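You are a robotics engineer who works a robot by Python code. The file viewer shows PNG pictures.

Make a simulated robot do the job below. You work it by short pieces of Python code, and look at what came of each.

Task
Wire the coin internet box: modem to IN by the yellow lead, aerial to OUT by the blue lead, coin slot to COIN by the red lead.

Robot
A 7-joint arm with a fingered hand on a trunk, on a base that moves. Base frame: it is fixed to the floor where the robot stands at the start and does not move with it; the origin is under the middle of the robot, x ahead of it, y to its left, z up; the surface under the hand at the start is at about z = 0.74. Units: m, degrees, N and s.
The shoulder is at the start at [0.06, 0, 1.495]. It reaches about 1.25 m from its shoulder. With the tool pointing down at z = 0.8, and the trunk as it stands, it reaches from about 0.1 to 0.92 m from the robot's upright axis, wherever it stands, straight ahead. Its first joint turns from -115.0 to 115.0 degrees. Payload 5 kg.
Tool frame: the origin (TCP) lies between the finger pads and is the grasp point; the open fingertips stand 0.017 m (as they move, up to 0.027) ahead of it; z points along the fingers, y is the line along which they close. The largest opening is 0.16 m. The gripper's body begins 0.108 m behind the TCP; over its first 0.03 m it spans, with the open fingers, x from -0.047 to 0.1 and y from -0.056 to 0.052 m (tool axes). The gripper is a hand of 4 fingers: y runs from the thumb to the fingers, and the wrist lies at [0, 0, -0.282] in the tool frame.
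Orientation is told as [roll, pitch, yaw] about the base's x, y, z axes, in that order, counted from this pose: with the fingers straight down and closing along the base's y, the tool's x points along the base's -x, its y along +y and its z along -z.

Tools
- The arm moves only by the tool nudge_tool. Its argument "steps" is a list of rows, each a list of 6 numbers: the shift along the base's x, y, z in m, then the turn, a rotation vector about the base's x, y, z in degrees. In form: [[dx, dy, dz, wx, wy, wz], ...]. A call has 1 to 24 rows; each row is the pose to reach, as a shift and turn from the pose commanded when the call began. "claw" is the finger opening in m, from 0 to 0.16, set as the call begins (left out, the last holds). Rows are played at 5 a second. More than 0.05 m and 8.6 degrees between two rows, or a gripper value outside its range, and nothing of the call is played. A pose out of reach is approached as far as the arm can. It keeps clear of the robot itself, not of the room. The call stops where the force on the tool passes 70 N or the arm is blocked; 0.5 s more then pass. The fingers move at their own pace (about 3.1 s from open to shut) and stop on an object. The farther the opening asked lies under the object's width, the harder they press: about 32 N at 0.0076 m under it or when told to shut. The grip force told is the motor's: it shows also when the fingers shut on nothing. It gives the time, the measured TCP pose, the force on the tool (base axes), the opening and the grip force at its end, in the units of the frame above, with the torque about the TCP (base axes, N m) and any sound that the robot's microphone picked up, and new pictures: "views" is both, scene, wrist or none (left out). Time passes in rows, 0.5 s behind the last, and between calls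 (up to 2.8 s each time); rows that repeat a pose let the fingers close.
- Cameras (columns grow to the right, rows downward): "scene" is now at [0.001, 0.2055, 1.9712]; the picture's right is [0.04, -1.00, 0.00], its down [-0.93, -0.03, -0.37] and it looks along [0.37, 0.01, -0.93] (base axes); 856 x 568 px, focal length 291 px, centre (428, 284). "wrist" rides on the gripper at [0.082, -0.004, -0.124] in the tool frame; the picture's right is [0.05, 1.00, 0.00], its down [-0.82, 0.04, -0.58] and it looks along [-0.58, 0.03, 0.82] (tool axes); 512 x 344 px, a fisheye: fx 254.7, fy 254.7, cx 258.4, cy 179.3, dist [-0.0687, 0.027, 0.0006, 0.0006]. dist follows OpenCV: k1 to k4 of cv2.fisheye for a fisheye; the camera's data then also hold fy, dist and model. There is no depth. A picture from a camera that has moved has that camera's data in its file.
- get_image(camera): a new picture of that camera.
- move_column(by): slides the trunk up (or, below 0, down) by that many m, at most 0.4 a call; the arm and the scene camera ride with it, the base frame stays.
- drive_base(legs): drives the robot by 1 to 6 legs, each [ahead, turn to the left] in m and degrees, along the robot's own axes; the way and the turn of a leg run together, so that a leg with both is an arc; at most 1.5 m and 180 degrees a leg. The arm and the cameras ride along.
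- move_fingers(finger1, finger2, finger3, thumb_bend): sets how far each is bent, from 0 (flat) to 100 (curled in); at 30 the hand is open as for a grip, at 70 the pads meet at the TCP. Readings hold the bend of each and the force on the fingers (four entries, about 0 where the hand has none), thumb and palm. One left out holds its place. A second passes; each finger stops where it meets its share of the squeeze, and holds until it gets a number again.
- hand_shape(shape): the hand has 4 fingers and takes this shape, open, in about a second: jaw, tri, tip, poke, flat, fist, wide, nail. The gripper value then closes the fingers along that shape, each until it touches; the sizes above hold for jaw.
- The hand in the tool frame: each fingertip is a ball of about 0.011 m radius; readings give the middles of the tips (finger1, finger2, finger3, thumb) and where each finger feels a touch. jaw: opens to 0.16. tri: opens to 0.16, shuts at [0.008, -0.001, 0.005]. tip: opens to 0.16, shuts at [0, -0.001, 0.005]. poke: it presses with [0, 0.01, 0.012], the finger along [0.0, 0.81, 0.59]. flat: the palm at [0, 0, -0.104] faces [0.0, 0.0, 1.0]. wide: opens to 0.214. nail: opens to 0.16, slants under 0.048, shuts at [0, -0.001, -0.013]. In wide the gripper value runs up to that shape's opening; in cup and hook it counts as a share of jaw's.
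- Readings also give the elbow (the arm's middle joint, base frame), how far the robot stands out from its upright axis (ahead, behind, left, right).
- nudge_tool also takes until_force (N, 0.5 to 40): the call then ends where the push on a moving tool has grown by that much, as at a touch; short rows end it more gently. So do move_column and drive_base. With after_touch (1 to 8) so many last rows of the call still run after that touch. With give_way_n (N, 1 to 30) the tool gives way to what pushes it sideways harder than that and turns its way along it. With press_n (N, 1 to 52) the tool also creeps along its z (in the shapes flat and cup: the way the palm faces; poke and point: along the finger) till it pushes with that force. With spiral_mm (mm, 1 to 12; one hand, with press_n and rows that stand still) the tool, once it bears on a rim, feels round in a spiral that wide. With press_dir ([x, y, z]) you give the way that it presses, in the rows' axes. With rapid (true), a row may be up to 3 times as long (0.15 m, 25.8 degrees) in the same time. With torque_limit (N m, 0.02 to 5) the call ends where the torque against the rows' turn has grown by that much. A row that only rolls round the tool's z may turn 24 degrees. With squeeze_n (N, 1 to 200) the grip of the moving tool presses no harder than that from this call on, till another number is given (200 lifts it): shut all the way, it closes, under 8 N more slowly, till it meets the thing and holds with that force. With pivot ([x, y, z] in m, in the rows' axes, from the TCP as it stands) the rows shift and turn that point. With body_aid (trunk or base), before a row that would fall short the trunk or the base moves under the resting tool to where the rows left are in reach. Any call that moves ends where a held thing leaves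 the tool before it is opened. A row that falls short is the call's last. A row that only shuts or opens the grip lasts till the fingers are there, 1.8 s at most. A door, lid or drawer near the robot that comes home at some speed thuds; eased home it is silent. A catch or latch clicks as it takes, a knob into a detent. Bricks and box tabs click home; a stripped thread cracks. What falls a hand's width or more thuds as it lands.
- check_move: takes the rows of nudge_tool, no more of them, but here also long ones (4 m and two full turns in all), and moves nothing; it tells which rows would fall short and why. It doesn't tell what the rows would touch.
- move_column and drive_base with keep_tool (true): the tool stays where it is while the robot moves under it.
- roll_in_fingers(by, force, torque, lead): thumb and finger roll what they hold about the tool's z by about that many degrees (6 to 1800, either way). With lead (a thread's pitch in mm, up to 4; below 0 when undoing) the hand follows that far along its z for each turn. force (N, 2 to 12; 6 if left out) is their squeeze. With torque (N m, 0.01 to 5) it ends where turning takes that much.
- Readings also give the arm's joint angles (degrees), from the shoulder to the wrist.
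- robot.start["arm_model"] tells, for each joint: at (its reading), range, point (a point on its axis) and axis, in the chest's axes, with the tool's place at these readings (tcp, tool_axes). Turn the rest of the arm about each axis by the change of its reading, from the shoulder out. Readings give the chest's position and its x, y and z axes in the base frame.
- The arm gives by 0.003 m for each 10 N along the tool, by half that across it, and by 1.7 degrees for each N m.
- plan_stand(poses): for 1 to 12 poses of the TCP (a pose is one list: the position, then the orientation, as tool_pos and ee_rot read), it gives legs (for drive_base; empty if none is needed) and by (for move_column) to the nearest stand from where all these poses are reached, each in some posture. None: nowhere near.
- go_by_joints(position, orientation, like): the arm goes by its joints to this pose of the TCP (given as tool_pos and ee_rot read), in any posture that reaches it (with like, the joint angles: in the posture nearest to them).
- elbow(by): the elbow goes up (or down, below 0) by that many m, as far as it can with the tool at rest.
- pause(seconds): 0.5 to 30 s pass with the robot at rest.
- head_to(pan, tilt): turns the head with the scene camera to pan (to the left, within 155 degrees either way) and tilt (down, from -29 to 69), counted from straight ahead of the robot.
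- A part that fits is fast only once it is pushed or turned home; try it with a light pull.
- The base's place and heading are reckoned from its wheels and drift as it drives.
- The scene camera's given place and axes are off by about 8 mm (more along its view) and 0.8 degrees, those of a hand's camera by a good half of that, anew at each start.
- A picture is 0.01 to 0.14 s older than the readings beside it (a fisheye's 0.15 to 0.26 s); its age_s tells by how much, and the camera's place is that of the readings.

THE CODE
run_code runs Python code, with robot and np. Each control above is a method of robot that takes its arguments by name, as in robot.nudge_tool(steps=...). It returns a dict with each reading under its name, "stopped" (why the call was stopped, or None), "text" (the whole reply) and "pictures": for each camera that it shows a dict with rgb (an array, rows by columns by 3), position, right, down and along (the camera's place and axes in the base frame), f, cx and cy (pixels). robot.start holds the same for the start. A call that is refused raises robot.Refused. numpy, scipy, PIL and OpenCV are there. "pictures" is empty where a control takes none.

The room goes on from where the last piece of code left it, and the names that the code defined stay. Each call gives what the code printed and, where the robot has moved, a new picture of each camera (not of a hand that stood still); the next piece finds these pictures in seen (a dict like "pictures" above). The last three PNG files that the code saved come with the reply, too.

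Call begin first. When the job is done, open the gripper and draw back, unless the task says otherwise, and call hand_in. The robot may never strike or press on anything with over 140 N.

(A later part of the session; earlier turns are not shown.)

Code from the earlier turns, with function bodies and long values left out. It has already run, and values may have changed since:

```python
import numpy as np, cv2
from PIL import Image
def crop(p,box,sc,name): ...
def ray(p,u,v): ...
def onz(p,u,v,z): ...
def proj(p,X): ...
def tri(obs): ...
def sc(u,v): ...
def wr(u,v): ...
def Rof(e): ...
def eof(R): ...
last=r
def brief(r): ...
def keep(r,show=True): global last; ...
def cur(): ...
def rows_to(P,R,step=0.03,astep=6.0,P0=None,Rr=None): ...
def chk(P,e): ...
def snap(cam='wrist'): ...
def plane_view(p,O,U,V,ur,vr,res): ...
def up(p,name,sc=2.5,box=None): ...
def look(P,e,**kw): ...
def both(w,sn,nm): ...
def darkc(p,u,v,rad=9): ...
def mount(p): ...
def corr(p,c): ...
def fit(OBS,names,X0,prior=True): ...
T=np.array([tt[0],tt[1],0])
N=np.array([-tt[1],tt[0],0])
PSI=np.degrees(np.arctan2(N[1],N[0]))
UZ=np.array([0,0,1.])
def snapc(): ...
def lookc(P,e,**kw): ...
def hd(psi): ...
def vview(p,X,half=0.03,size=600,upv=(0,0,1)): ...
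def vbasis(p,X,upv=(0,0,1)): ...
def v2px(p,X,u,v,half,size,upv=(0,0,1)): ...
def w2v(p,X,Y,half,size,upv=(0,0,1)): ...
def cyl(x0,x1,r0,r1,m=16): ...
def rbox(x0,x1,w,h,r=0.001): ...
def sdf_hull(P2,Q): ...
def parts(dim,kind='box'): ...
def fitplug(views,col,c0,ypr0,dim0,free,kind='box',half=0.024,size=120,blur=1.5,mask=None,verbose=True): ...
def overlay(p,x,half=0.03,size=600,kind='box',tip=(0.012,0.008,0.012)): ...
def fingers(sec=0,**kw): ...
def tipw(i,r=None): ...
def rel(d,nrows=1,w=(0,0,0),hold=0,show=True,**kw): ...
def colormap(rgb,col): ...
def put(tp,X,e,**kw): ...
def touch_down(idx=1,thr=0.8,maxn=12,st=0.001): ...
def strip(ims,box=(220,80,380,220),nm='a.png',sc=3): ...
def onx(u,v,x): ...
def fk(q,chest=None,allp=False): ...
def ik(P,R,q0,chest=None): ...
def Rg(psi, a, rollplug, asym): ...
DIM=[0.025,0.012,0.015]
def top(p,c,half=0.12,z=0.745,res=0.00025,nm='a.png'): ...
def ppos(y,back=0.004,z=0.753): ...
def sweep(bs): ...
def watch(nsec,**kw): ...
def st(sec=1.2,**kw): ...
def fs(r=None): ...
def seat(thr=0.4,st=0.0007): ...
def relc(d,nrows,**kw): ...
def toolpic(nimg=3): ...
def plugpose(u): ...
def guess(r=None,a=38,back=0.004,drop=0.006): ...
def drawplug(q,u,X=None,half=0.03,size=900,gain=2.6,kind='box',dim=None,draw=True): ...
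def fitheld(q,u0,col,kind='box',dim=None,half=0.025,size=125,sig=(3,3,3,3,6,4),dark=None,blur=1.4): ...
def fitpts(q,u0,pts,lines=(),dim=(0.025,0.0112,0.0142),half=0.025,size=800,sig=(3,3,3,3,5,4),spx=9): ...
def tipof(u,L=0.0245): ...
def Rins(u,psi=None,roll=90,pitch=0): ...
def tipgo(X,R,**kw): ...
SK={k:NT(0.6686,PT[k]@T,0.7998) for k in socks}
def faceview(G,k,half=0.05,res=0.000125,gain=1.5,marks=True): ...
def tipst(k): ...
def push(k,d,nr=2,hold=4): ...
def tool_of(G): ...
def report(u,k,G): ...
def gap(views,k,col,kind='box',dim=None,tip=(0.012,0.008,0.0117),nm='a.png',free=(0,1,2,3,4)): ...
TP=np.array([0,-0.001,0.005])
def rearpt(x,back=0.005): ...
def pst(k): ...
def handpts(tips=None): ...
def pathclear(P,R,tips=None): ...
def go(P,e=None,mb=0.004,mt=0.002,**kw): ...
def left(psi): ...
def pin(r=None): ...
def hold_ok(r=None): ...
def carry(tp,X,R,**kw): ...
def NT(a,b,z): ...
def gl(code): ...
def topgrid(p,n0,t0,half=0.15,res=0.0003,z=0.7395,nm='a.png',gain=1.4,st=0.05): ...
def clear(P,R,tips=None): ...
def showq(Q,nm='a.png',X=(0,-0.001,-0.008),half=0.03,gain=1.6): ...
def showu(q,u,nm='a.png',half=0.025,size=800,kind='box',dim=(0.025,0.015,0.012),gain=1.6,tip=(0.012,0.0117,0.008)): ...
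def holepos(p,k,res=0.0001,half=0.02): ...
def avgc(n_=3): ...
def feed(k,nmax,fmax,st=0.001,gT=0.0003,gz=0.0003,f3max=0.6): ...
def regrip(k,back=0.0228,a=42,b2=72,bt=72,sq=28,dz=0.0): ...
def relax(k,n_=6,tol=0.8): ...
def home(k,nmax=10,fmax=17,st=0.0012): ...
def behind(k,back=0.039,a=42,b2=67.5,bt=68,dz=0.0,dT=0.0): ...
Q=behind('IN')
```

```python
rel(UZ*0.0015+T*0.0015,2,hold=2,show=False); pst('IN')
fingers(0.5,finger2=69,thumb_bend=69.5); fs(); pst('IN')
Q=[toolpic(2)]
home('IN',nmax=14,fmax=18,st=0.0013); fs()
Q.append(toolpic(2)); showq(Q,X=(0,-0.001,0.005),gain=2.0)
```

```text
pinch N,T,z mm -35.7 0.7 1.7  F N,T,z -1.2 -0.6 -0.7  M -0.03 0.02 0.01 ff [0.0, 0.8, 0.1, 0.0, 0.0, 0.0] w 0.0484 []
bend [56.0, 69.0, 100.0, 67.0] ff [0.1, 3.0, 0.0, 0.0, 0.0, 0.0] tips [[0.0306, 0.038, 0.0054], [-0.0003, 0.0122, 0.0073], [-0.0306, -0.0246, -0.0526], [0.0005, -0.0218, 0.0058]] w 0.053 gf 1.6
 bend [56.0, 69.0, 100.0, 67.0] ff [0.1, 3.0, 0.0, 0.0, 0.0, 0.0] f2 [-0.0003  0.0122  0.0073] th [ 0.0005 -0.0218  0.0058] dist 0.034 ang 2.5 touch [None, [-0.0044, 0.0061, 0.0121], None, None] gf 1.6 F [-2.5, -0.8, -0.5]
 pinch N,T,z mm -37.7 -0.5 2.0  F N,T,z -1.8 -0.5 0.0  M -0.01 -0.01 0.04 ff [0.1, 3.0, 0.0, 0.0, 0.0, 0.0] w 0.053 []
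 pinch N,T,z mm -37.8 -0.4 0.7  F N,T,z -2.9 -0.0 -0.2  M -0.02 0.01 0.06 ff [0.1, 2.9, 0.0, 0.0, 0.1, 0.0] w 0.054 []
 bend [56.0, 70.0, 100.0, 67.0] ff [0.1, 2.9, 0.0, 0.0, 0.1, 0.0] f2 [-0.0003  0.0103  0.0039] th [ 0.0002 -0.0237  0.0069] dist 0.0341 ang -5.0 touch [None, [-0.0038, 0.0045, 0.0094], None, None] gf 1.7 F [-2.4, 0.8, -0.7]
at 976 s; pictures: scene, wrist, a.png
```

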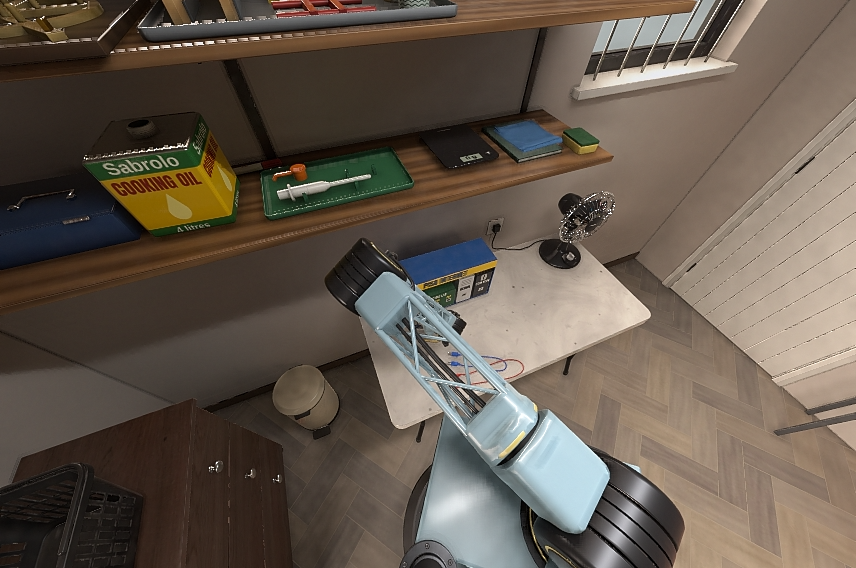

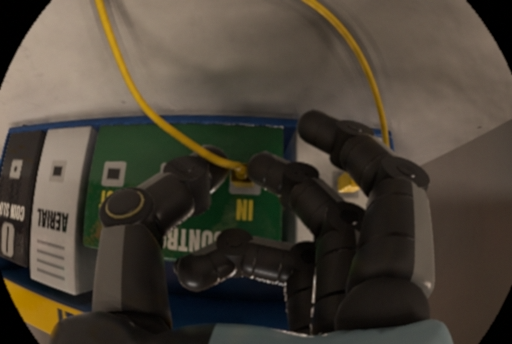

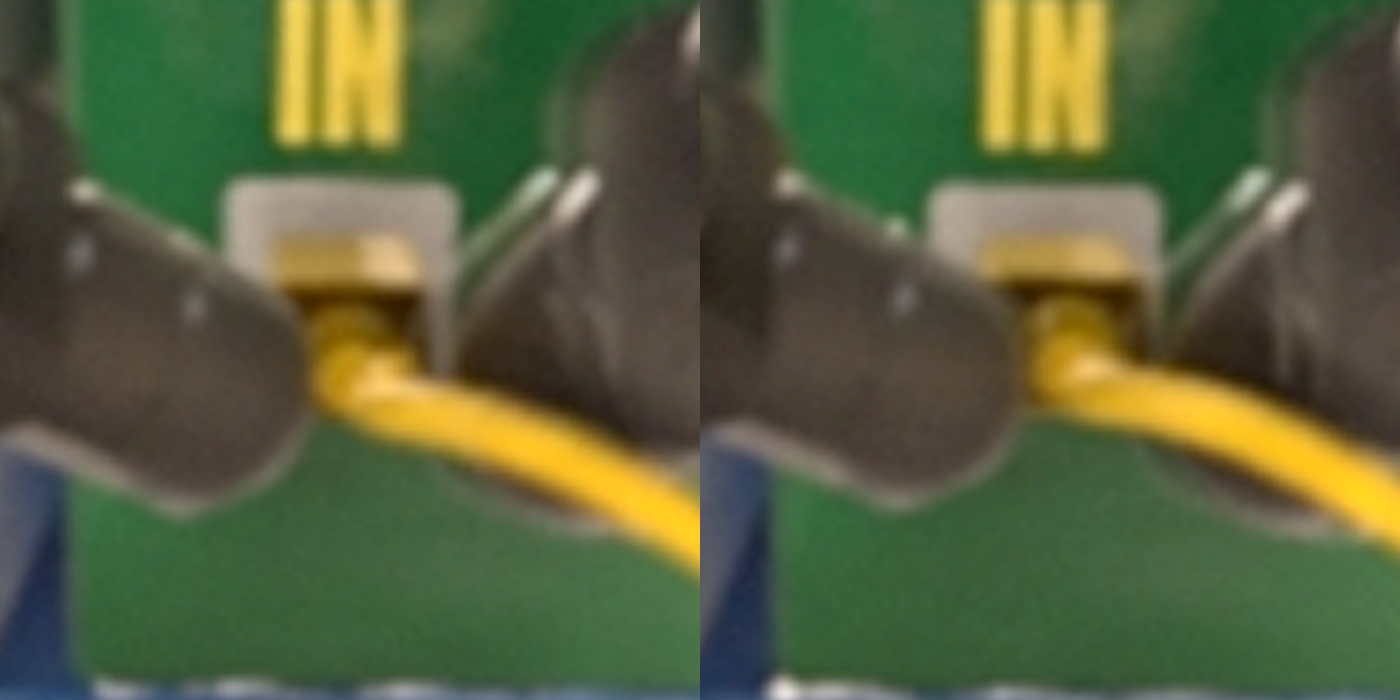

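```python
for i in range(3):
    keep(robot.pause(seconds=0.5),False); fs()
fingers(0,thumb_bend=69.5); fs()
for i in range(3):
    keep(robot.pause(seconds=0.5),False); fs()
Q=[toolpic(1),toolpic(1)]; showq(Q,X=(0,-0.001,0.005),gain=2.0)
```

```text
bend [56.0, 66.0, 100.0, 71.0] ff [0.1, 2.7, 0.0, 0.0, 1.9, 0.1] f2 [0.0002 0.0163 0.0094] th [-0.0001 -0.011   0.0014] dist 0.0284 ang 16.3 touch [None, [-0.0042, 0.0099, 0.0132], None, [-0.0062, -0.0035, 0.007]] gf 2.6 F [-3.2, -3.2, 0.2]
 bend [56.0, 67.0, 100.0, 71.0] ff [0.1, 1.8, 0.0, 0.1, 4.5, 0.0] f2 [-0.0008  0.0161  0.0062] th [-0.0001 -0.0091  0.0027] dist 0.0255 ang 7.9 touch [None, [-0.002, 0.0081, 0.0103], None, [-0.0048, -0.0026, 0.0076]] gf 3.1 F [-3.0, -2.3, 1.3]
 bend [56.0, 70.0, 100.0, 67.0] ff [0.0, 2.2, 0.1, 0.1, 0.1, 0.1] f2 [0.0003 0.0127 0.004 ] th [-0.0003 -0.0255  0.0078] dist 0.0384 ang -5.7 touch [None, [-0.0051, 0.0072, 0.009], None, None] gf 1.1 F [-2.3, -0.2, -0.7]
bend [56.0, 69.0, 100.0, 69.0] ff [0.0, 3.4, 0.0, 0.1, 3.9, 0.0] tips [[0.0306, 0.038, 0.0054], [-0.0001, 0.0139, 0.0045], [-0.0306, -0.0246, -0.0526], [0.0004, -0.0115, 0.0027]] w 0.0437 gf 3.4
 bend [56.0, 69.0, 100.0, 69.0] ff [0.0, 3.4, 0.0, 0.1, 3.9, 0.0] f2 [-0.0001  0.0139  0.0045] th [ 0.0004 -0.0115  0.0027] dist 0.0255 ang 4.1 touch [None, [-0.0032, 0.0079, 0.0087], None, [-0.0054, -0.004, 0.0081]] gf 3.4 F [-1.9, -1.2, -0.3]
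 bend [56.0, 69.0, 100.0, 69.0] ff [0.0, 3.3, 0.0, 0.0, 4.0, 0.1] f2 [-0.0001  0.0139  0.0045] th [ 0.0004 -0.0115  0.0027] dist 0.0255 ang 4.1 touch [None, [-0.002, 0.0069, 0.0085], None, [-0.0051, -0.0044, 0.008]] gf 3.8 F [-1.9, -2.3, 0.4]
 bend [56.0, 69.0, 100.0, 69.0] ff [0.1, 3.2, 0.0, 0.0, 4.0, 0.0] f2 [-0.0001  0.0139  0.0045] th [ 0.0004 -0.0115  0.0027] dist 0.0255 ang 4.1 touch [None, [-0.0018, 0.0064, 0.0081], None, [-0.0051, -0.0044, 0.0077]] gf 3.9 F [-1.7, -1.8, -0.7]
 bend [56.0, 69.0, 100.0, 69.0] ff [0.1, 3.3, 0.2, 0.0, 3.9, 0.0] f2 [-0.0001  0.0139  0.0045] th [ 0.0004 -0.0115  0.0027] dist 0.0255 ang 4.1 touch [None, [-0.0019, 0.0073, 0.0086], None, [-0.0056, -0.0042, 0.0082]] gf 3.8 F [-1.2, -1.6, 0.3]
at 980 s; pictures: scene, wrist, a.png
```

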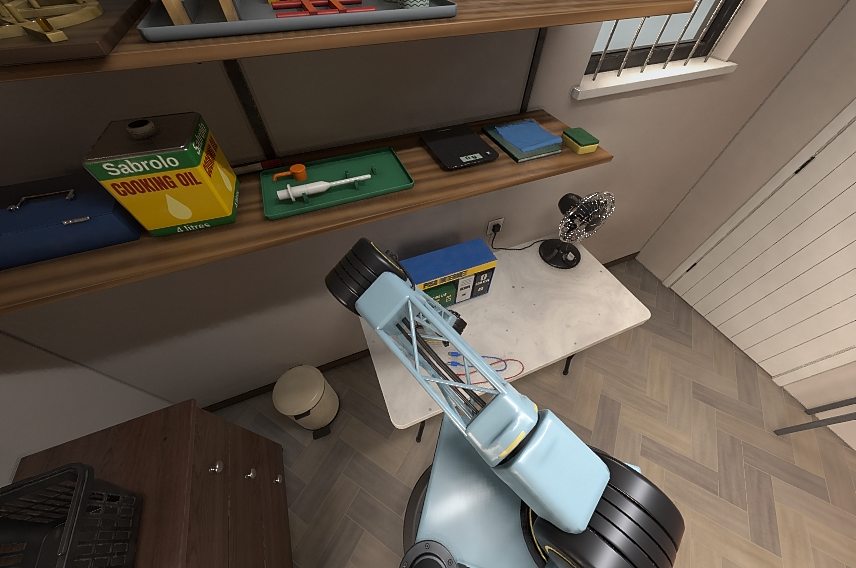

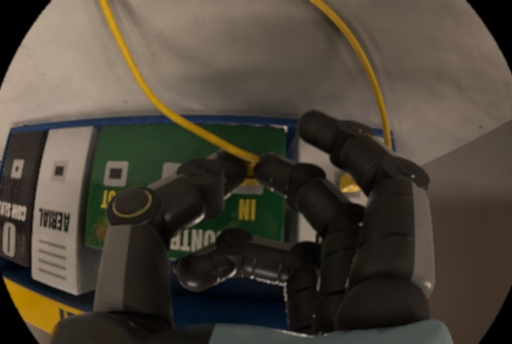

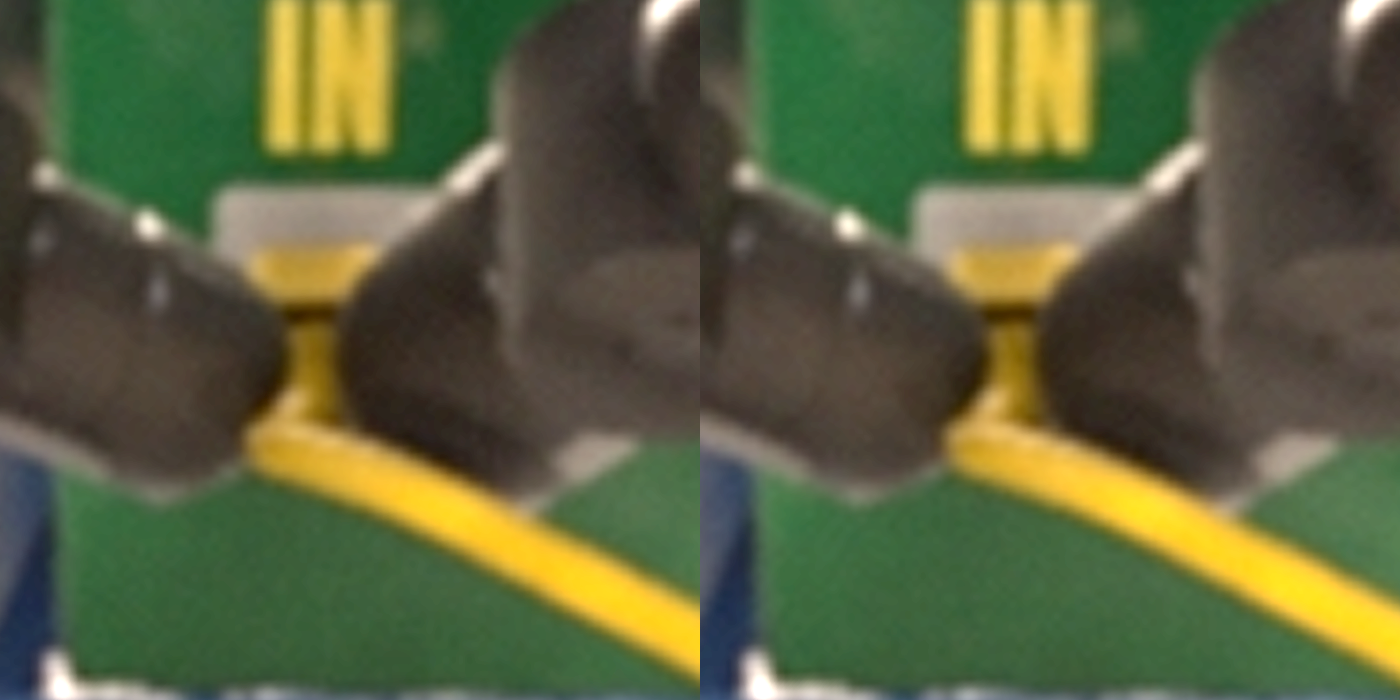

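```python
home('IN',nmax=14,fmax=19,st=0.0013); fs()
Q=[Q[-1],toolpic(2)]; showq(Q,X=(0,-0.001,0.005),gain=2.0)
```

```text
pinch N,T,z mm -35.6 1.6 0.7  F N,T,z -3.7 0.5 0.3  M 0.03 -0.05 0.0 ff [0.1, 3.4, 0.0, 0.1, 4.6, 0.1] w 0.0438 []
 pinch N,T,z mm -35.4 1.8 0.6  F N,T,z -5.6 0.5 0.4  M 0.02 0.0 0.01 ff [0.1, 4.5, 0.0, 0.0, 5.2, 0.0] w 0.0435 []
 pinch N,T,z mm -34.8 0.3 0.9  F N,T,z -7.0 -0.2 0.4  M 0.02 -0.02 0.02 ff [0.0, 4.2, 0.0, 0.0, 2.6, 0.1] w 0.0483 ['stopped in row 4: the held thing left the tool; the commanded pose is now the measured one']
 pinch N,T,z mm -33.7 -0.6 1.4  F N,T,z -5.5 0.1 0.2  M 0.03 -0.04 0.03 ff [0.1, 4.3, 0.0, 0.0, 1.2, 0.0] w 0.0468 []
 pinch N,T,z mm -35.7 0.5 0.9  F N,T,z -9.6 1.2 1.5  M -0.01 -0.05 -0.02 ff [0.0, 4.2, 0.0, 0.0, 6.3, 0.1] w 0.0457 []
 pinch N,T,z mm -34.7 -0.1 2.9  F N,T,z -7.9 -1.7 0.4  M 0.01 0.01 0.02 ff [0.0, 3.7, 0.0, 0.1, 2.6, 0.0] w 0.0478 ['stopped in row 4: the held thing left the tool; the commanded pose is now the measured one']
 pinch N,T,z mm -34.2 0.7 3.3  F N,T,z -7.1 -0.1 0.6  M 0.01 -0.01 -0.06 ff [0.1, 4.4, 0.0, 0.0, 7.5, 0.0] w 0.0458 []
 pinch N,T,z mm -33.8 1.0 3.2  F N,T,z -9.2 2.4 1.0  M 0.02 -0.03 -0.02 ff [0.1, 5.8, 0.1, 0.0, 8.2, 0.1] w 0.0448 []
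 pinch N,T,z mm -33.4 0.1 2.9  F N,T,z -9.2 -1.2 0.6  M 0.01 -0.04 -0.02 ff [0.1, 3.7, 0.0, 0.0, 5.0, 0.1] w 0.0466 ['stopped in row 4: the held thing left the tool; the commanded pose is now the measured one']
 pinch N,T,z mm -33.2 0.0 3.3  F N,T,z -5.6 -1.2 -0.1  M -0.0 -0.01 -0.06 ff [0.0, 3.5, 0.0, 0.1, 5.4, 0.1] w 0.0458 ['stopped in row 4: the held thing left the tool; the commanded pose is now the measured one']
 pinch N,T,z mm -33.5 -0.2 2.9  F N,T,z -5.5 0.3 0.4  M 0.03 -0.0 -0.03 ff [0.0, 3.3, 0.0, 0.1, 4.1, 0.0] w 0.0458 []
 pinch N,T,z mm -31.6 -1.4 4.1  F N,T,z -7.6 0.4 0.5  M -0.01 -0.03 0.06 ff [0.1, 7.5, 0.0, 0.0, 4.8, 0.1] w 0.0473 []
 pinch N,T,z mm -31.2 -1.4 3.9  F N,T,z -7.9 0.3 0.3  M -0.0 -0.03 0.02 ff [0.0, 8.0, 0.0, 0.0, 6.0, 0.1] w 0.0459 []
 pinch N,T,z mm -30.3 -1.9 2.9  F N,T,z -10.2 -1.3 0.4  M -0.0 -0.01 0.06 ff [0.0, 9.9, 0.0, 0.0, 3.5, 0.0] w 0.0486 []
 bend [56.0, 70.0, 100.0, 70.0] ff [0.0, 9.9, 0.0, 0.0, 3.5, 0.0] f2 [0.0005 0.0137 0.0047] th [ 0.0005 -0.0171  0.0074] dist 0.0309 ang -5.0 touch [None, [-0.004, 0.0076, 0.008], None, [-0.0037, -0.0068, 0.0083]] gf 7.1 F [-8.4, -4.7, 0.5]
at 996 s; pictures: scene, wrist, a.png
```

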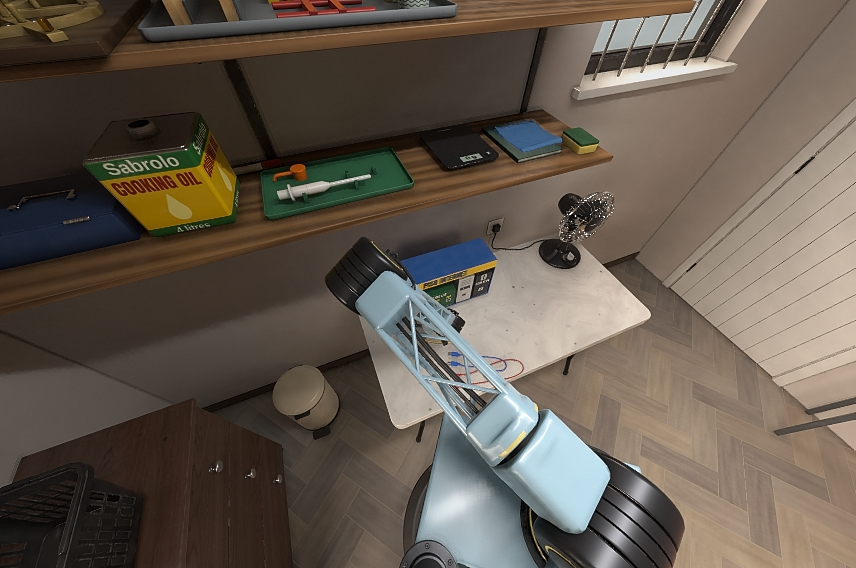

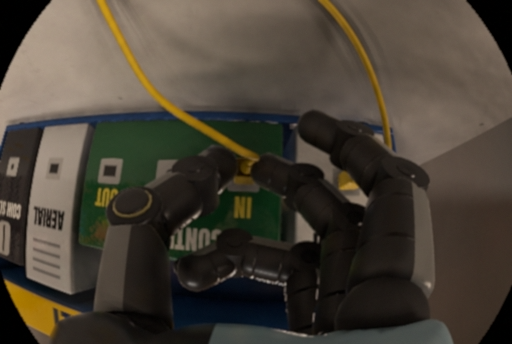

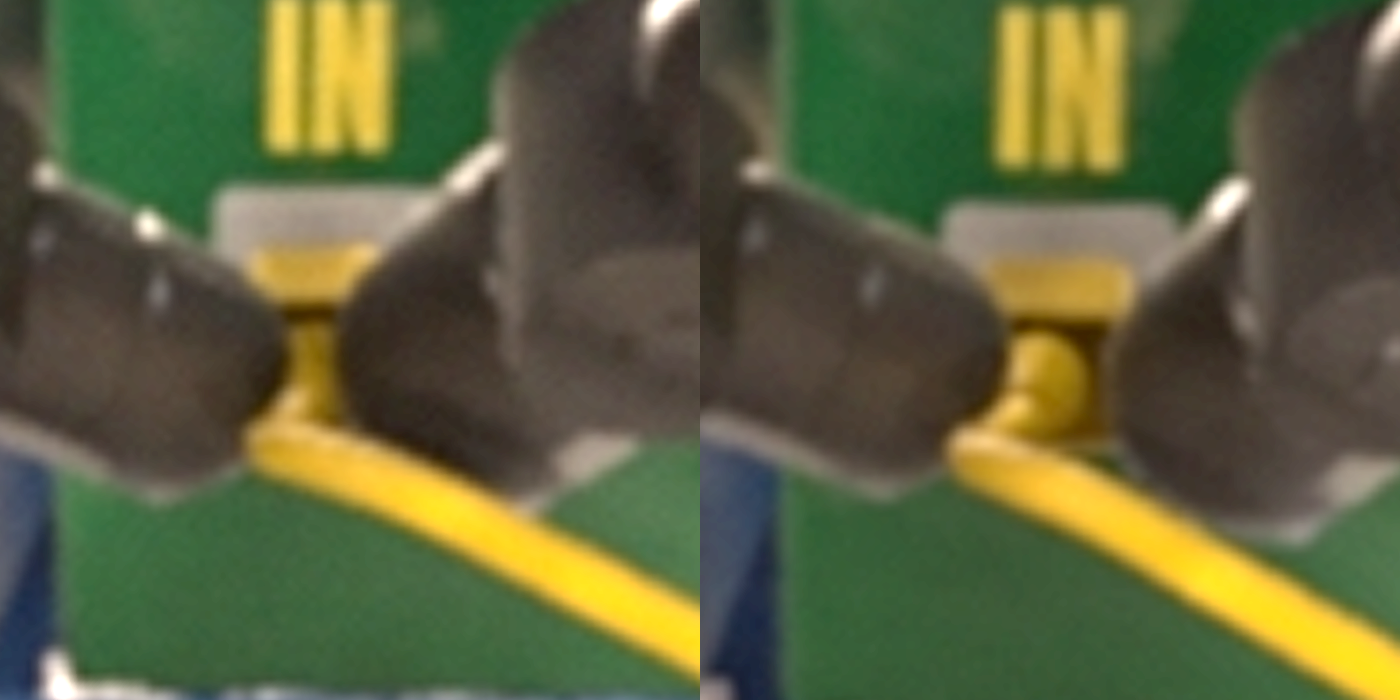

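```python
def rearN(k):
    P,R=cur(); return [round(float((P+R@np.array(tc)-SK[k])@N)*1000,1) for tc in (last['touch'] or []) if tc is not None]
for i in range(8):
    rel(N*0.0012-UZ*0.0002,1,hold=2,show=False); F=pst('IN'); print('    touch N',rearN('IN'),last['fingertips'][1],last['fingertips'][3])
    if 'heard' in last['text'] or -F@N>18: break
Q=[Q[-1],toolpic(1)]; showq(Q,X=(0,-0.001,0.005),gain=2.0)
```

```text
pinch N,T,z mm -30.2 -1.4 2.8  F N,T,z -10.5 -0.5 0.5  M 0.03 -0.02 0.07 ff [0.1, 10.8, 0.0, 0.1, 6.4, 0.1] w 0.0462 []
    touch N [-25.1, -26.4] [0.0005, 0.0137, 0.0047] [0.0001, -0.0146, 0.0005]
 pinch N,T,z mm -28.8 -3.9 2.8  F N,T,z -10.3 -1.8 0.7  M 0.04 0.01 0.09 ff [0.0, 9.6, 0.0, 0.1, 1.1, 0.1] w 0.0505 ['heard: snap']
    touch N [-24.3, -24.8] [0.0, 0.0116, 0.0028] [-0.0004, -0.019, 0.0081]
at 998 s; pictures: scene, wrist, a.png
```

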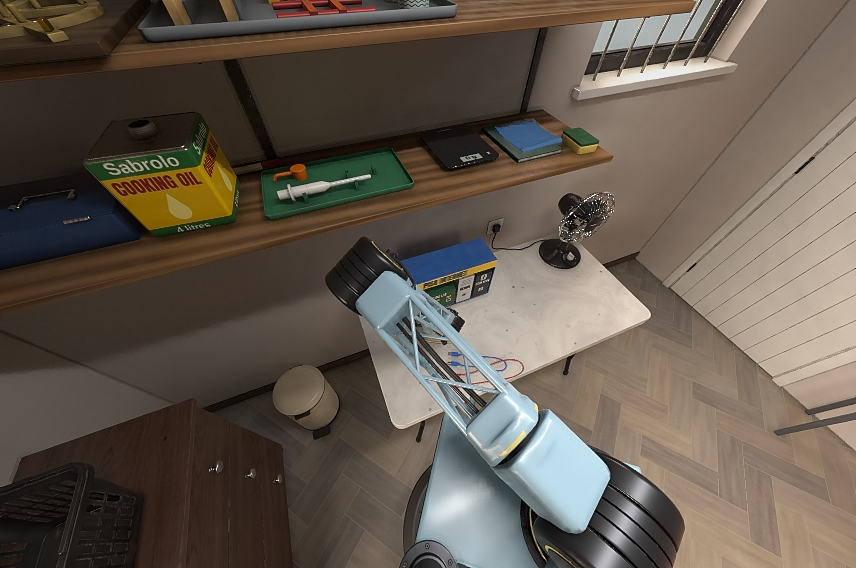

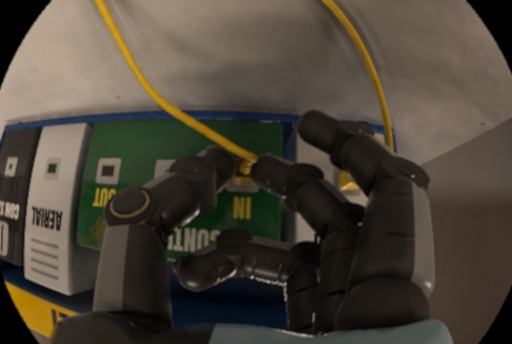

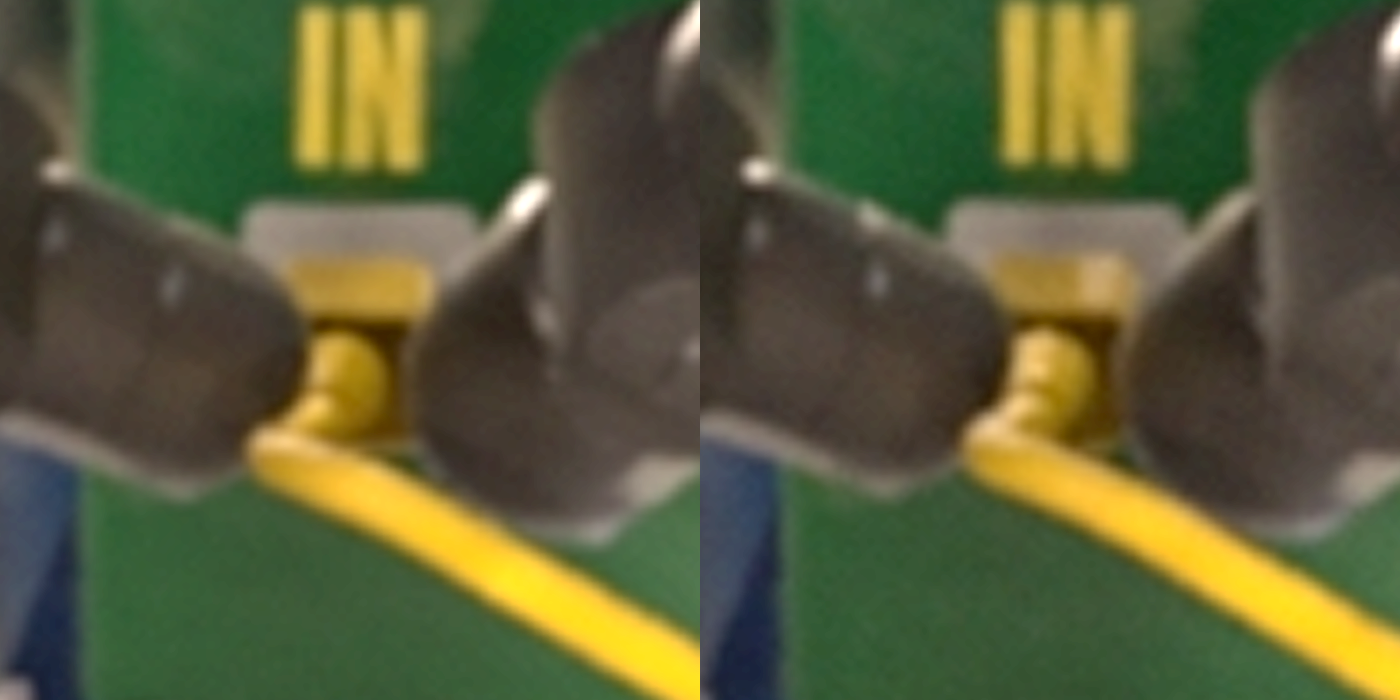

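```python
rel(-N*0.003,2,hold=1,show=False); pst('IN')
fingers(0,finger2=62,thumb_bend=62); fingers(0.5,finger2=59,thumb_bend=58); fs()
R=cur()[1]; rel(-R[:,2]*0.04,5,show=False)
V=[]
for ps,a,dn,dz,dt in ((PSI,10,0.06,0.04,0),(PSI+25,20,0.06,0.05,-0.0)):
    R=Rg(ps,a,0,0); X=SK['IN']-N*dn+UZ*dz+T*dt
    put(TP,X,R,show=False); keep(robot.pause(seconds=0.6),False); V.append(snapc())
gap(V[:1],'IN','yellow',nm=None,free=(0,1,3))
Image.fromarray(np.hstack([np.clip(vview(p,SK['IN']-N*0.015,0.035,600)*1.7,0,255).astype(np.uint8) for p in V])).save('a.png')
```

```text
pinch N,T,z mm -31.3 -0.1 3.4  F N,T,z -5.1 2.2 2.1  M 0.07 0.02 -0.01 ff [0.0, 6.7, 0.0, 0.0, 7.8, 0.0] w 0.0437 []
bend [56.0, 62.0, 100.0, 61.0] ff [0.1, 0.1, 0.1, 0.0, 0.0, 0.0] tips [[0.0306, 0.038, 0.0054], [-0.0004, 0.0279, 0.006], [-0.0306, -0.0246, -0.0526], [-0.0002, -0.0279, 0.003]] w 0.0585 gf 0.0
bend [56.0, 59.0, 100.0, 57.0] ff [0.1, 0.0, 0.0, 0.0, 0.0, 0.1] tips [[0.0306, 0.038, 0.0054], [0.0001, 0.0317, 0.0061], [-0.0306, -0.0246, -0.0526], [0.0004, -0.038, 0.004]] w 0.0678 gf 0.1
 bend [56.0, 59.0, 100.0, 57.0] ff [0.1, 0.0, 0.0, 0.0, 0.0, 0.1] f2 [0.0001 0.0317 0.0061] th [ 0.0004 -0.038   0.004 ] dist 0.0697 ang 1.7 touch None gf 0.1 F [-0.3, -0.9, 0.3]
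fit c [513.5487 407.5433 799.8   ] ypr [31.448  0.    90.   ] dim [25. 12. 15.] rms 0.17178429744215573
IN shoulder N,T,z mm -0.6 -0.7 0.0 yaw -6.2
at 1008 s; pictures: scene, wrist, a.png
```

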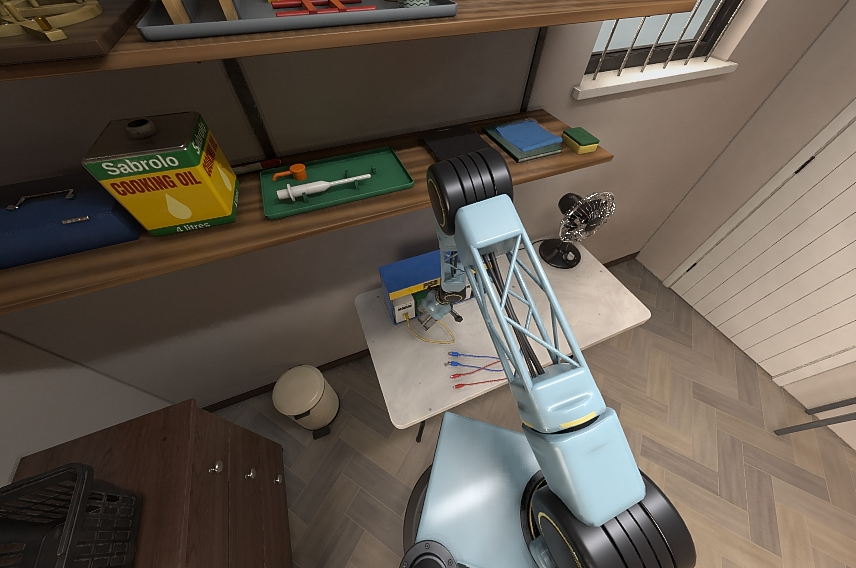

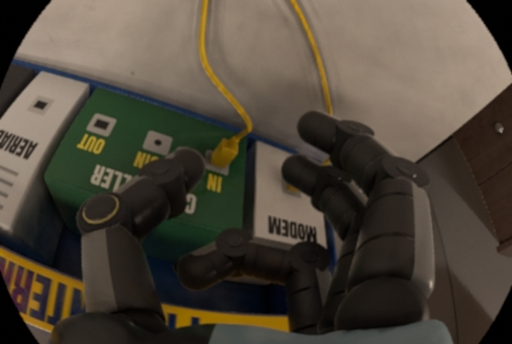

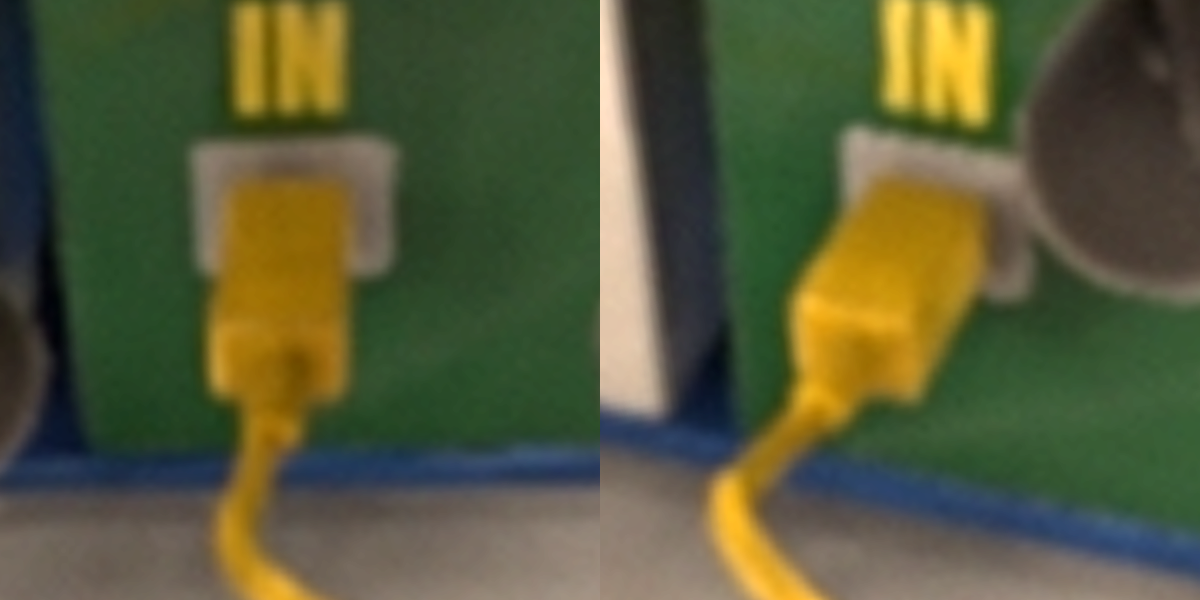

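```python
put(TP,NT(0.52,0.02,0.90),Rg(PSI+30,10,0,0),show=False)
fingers(0,finger1=0,finger3=0,finger2=30,thumb_bend=30); fingers(2.5,finger1=0,finger3=0)
V=[]
for n_,t_,z_ in ((0.44,0.0,0.90),(0.42,0.10,0.90)):
    put(TP,NT(n_,t_,z_),Rg(110,0,0,0),show=False); keep(robot.pause(seconds=0.6),False); V.append(avgc(2))
topgrid(V[0],0.44,0.10,half=0.2,res=0.0004,z=0.742,nm='a.png')
topgrid(V[1],0.44,0.15,half=0.2,res=0.0004,z=0.742,nm='b.png')
```

```text
bend [32.0, 40.0, 82.0, 54.0] ff [0.0, 0.0, 0.0, 0.0, 0.0, 0.0] tips [[0.0292, 0.0881, 0.0018], [0.0001, 0.0703, 0.009], [-0.03, -0.0034, -0.0217], [-0.0001, -0.0634, 0.0088]] w 0.1397 gf 0.0
bend [0.0, 30.0, 19.0, 30.0] ff [0.0, 0.1, 0.0, 0.1, 0.0, 0.1] tips [[0.0297, 0.1269, -0.0175], [-0.0003, 0.0903, 0.0057], [-0.0294, 0.1053, -0.0043], [-0.0004, -0.0932, 0.0042]] w 0.2074 gf 0.1
at 1019 s; pictures: scene, wrist, a.png, b.png
```

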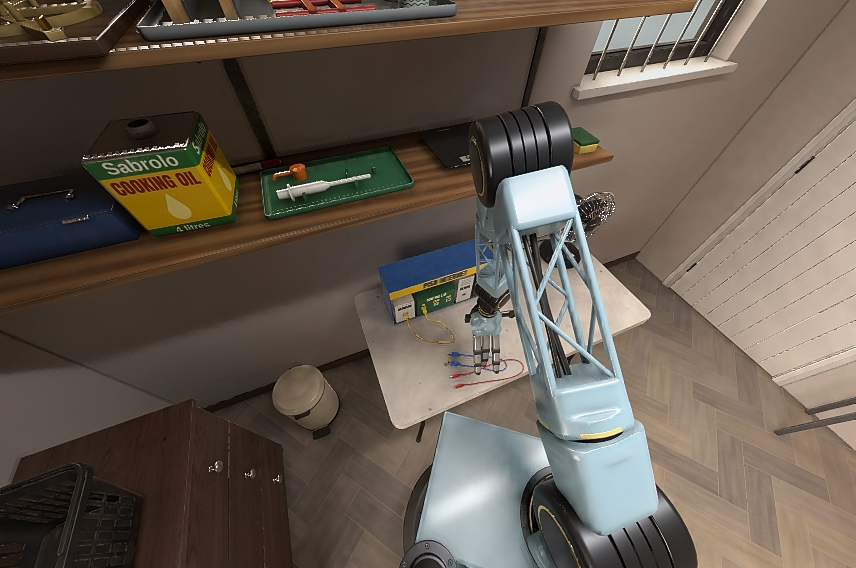

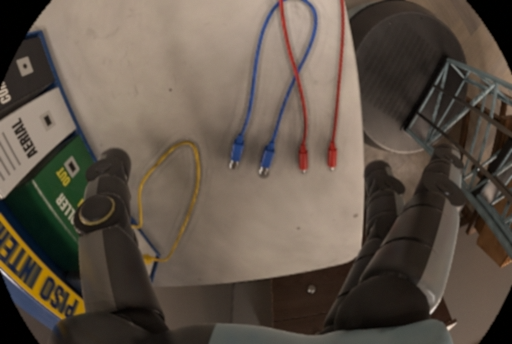

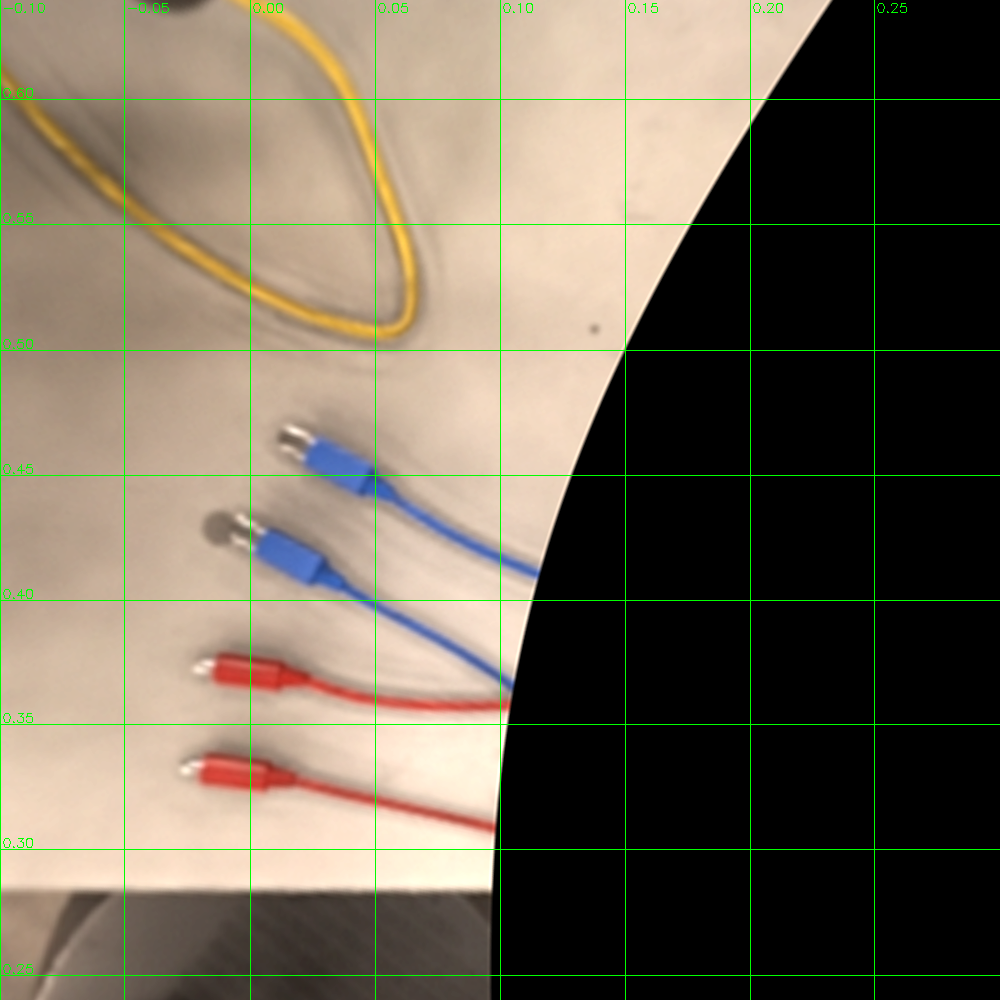

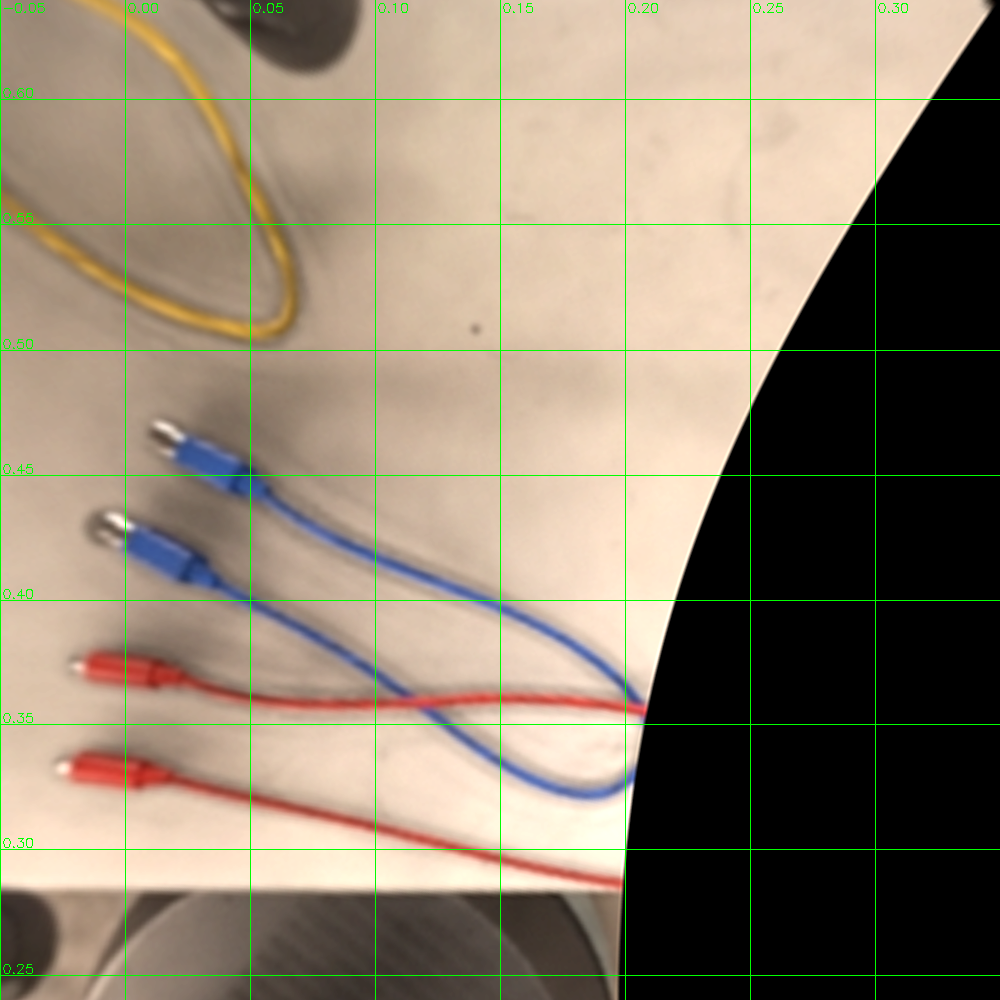

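```python
yB=fitplug(V,'blue',NT(0.453,0.034,0.7468),[99,0,0],DIM,[0,1,3])
yA=fitplug(V,'blue',NT(0.417,0.014,0.7468),[99,0,0],DIM,[0,1,3])
fingers(1.0,finger1=0,finger3=0,finger2=35,thumb_bend=40)
f2=np.array([0,0.082,0.0068]); print(last['fingertips'][1]); f2=np.array(last['fingertips'][1])
R=Rg(yB[3]-90,0,0,-10)
G=(yA[:3]+yB[:3])/2000; G=G+hd(yB[3])*((yB[:3]/1000-G)@hd(yB[3])-0.001); G[2]=0.80
put(f2,G,R,show=False); G[2]=0.775; put(f2,G,R,show=False); keep(robot.pause(seconds=0.6),False)
p=avgc(2); print(tipw(1),G,[tipw(i)[2] for i in range(4)])
G[2]=0.7535; print(clear(G-R@f2,R))
```

```text
fit c [381.3127 246.1944 746.8   ] ypr [99.8863  0.      0.    ] dim [25. 12. 15.] rms 0.17136109825765802
fit c [341.5499 240.0104 746.8   ] ypr [100.056   0.      0.   ] dim [25. 12. 15.] rms 0.19967351409481476
bend [0.0, 35.0, 0.0, 37.0] ff [0.0, 0.0, 0.1, 0.0, 0.1, 0.1] tips [[0.0297, 0.1269, -0.0175], [0.0008, 0.0811, 0.0062], [-0.0307, 0.1269, -0.0154], [0.0005, -0.0751, 0.0038]] w 0.1904 gf 0.0
[0.0008, 0.0811, 0.0062]
[0.363  0.2408 0.7755] [0.3617 0.2418 0.775 ] [np.float64(0.7909932231597866), np.float64(0.7754851147143611), np.float64(0.7890292875580811), np.float64(0.804444261285777)]
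((0.1703, 'f3'), (0.0025, 'f2'))
at 1026 s; pictures: scene, wrist
```

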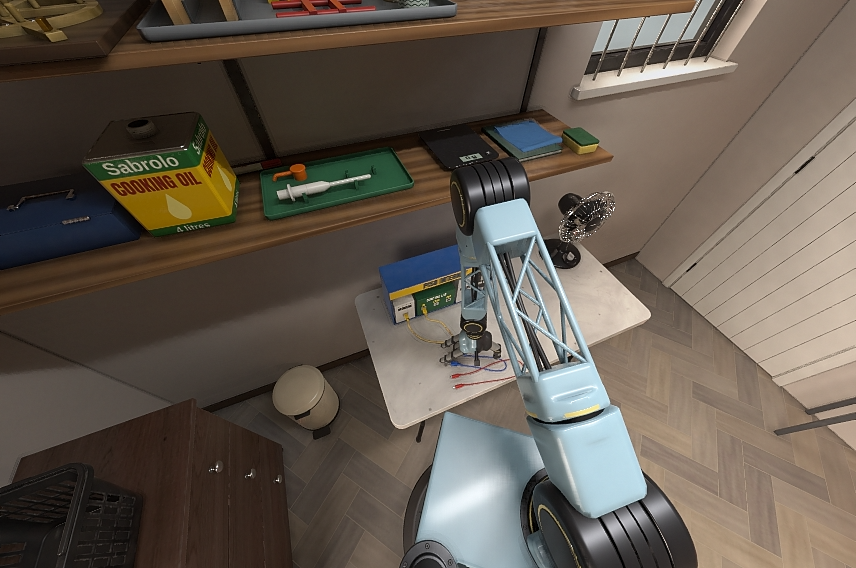

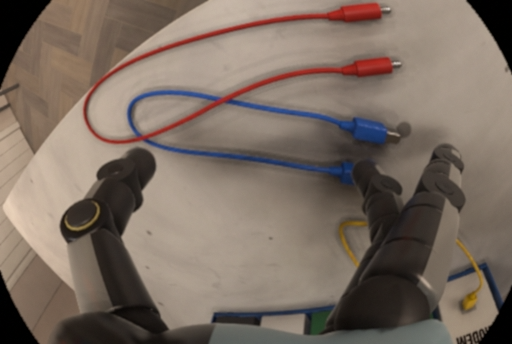

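```python
G[2]=0.7535; r=put(f2,G,R,step=0.005,until_force=2,show=False); print(r['stopped'],tipw(1)); fs()
r=rel(hd(yB[3]-90)*0.029,10,until_force=4,show=False); print(r['stopped'],tipw(1)); fs()
rel(-hd(yB[3]-90)*0.004,2,show=False)
rel([0,0,0.04],4,show=False); keep(robot.pause(seconds=0.6),False)
p=avgc(2)
topgrid(p,0.45,0.05,half=0.1,res=0.0002,z=0.7468)
```

```text
None [0.3625 0.2426 0.7525]
 bend [0.0, 35.0, 0.0, 39.0] ff [0.1, 0.1, 0.0, 0.0, 0.0, 0.0] f2 [0.0008 0.0811 0.0062] th [ 0.0001 -0.0734  0.0035] dist 0.1545 ang 1.0 touch None gf 0.0 F [-0.5, 0.1, 0.6]
None [0.3903 0.246  0.7528]
 bend [0.0, 35.0, 0.0, 39.0] ff [0.0, 0.1, 0.1, 0.0, 0.0, 0.1] f2 [0.0008 0.0811 0.0062] th [ 0.0001 -0.0734  0.0035] dist 0.1545 ang 1.0 touch None gf 0.1 F [0.2, -0.3, -1.0]
at 1032 s; pictures: scene, wrist, a.png
```

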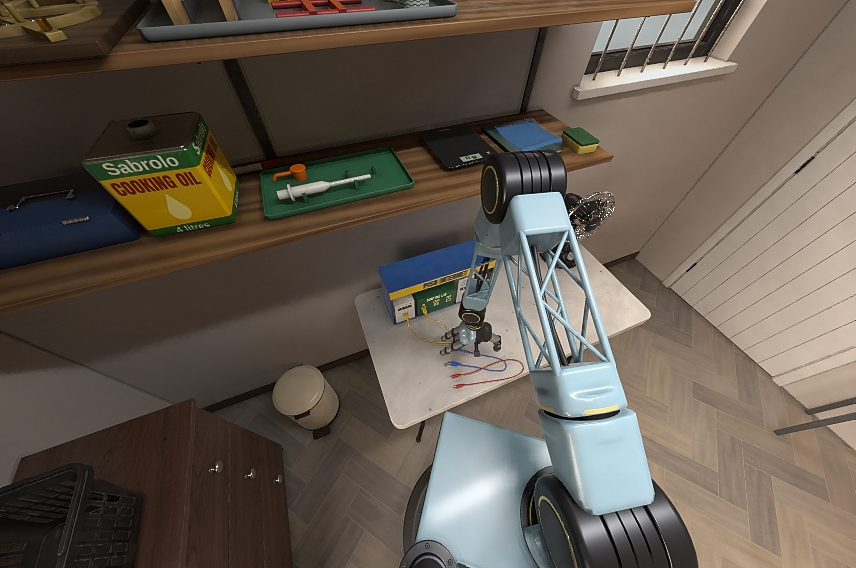

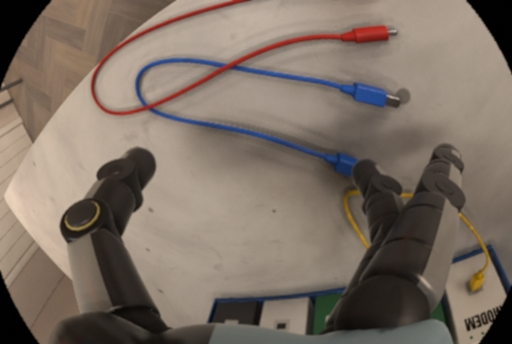

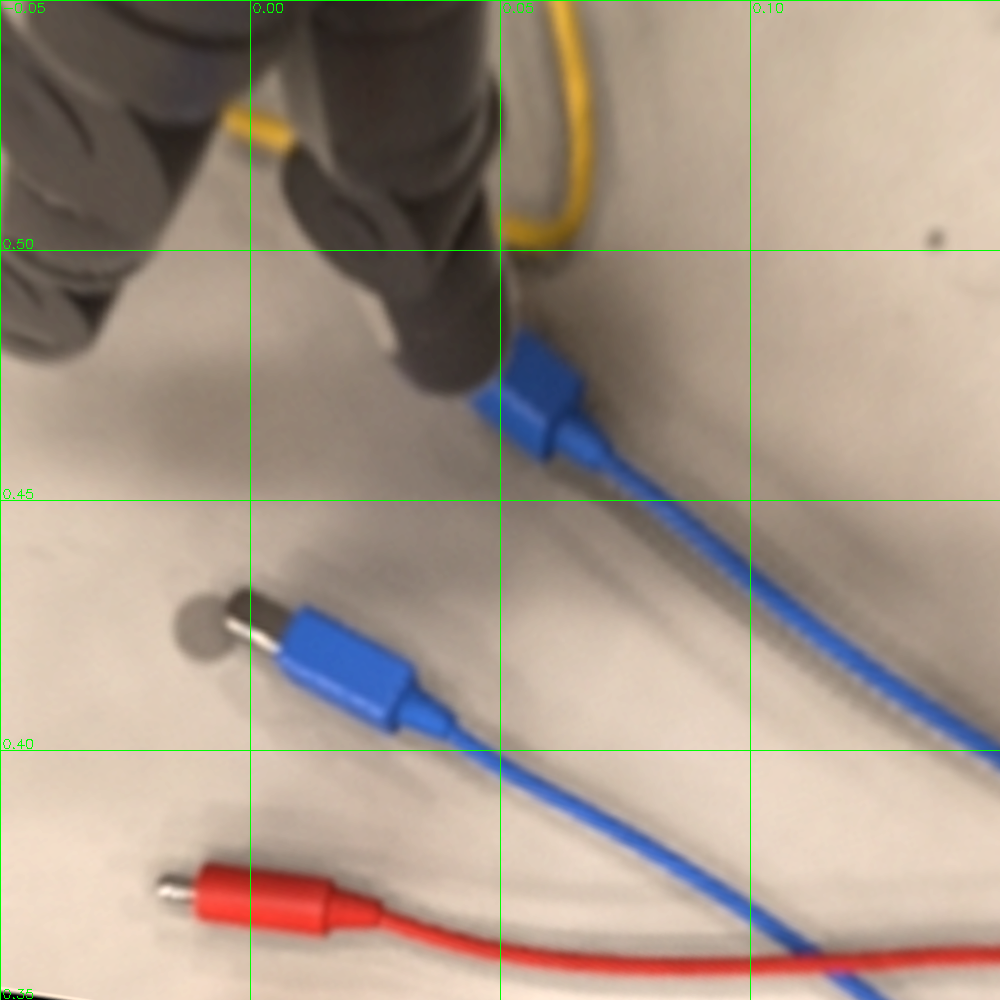

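```python
def measure(c0,psi,col,dim,roll=0,kind='box',offs=((0.01,0.06),(-0.005,0.05)),a=0,nm='a.png',tip=(0.012,0.008,0.012)):
    V=[]
    for f_,z_ in offs:
        P=np.array(c0)+hd(psi)*f_+UZ*z_
        go(P,Rg(psi,a,0,0),show=False); keep(robot.pause(seconds=0.6),False); V.append(avgc(2))
    y=fitplug(V,col,c0,[psi,0,roll],dim,[0,1,3],kind=kind)
    Image.fromarray(np.hstack([overlay(p,y,size=600,kind=kind,tip=tip) for p in V])).save(nm)
    return y,V
rel([0,0,0.02],2,show=False)
yB,V=measure(NT(0.478,0.05,0.7468),86,'blue',DIM)
```

```text
fit c [407.4333 247.95   746.8   ] ypr [86.9629  0.      0.    ] dim [25. 12. 15.] rms 0.09416898515703442
at 1038 s; pictures: scene, wrist, a.png
```

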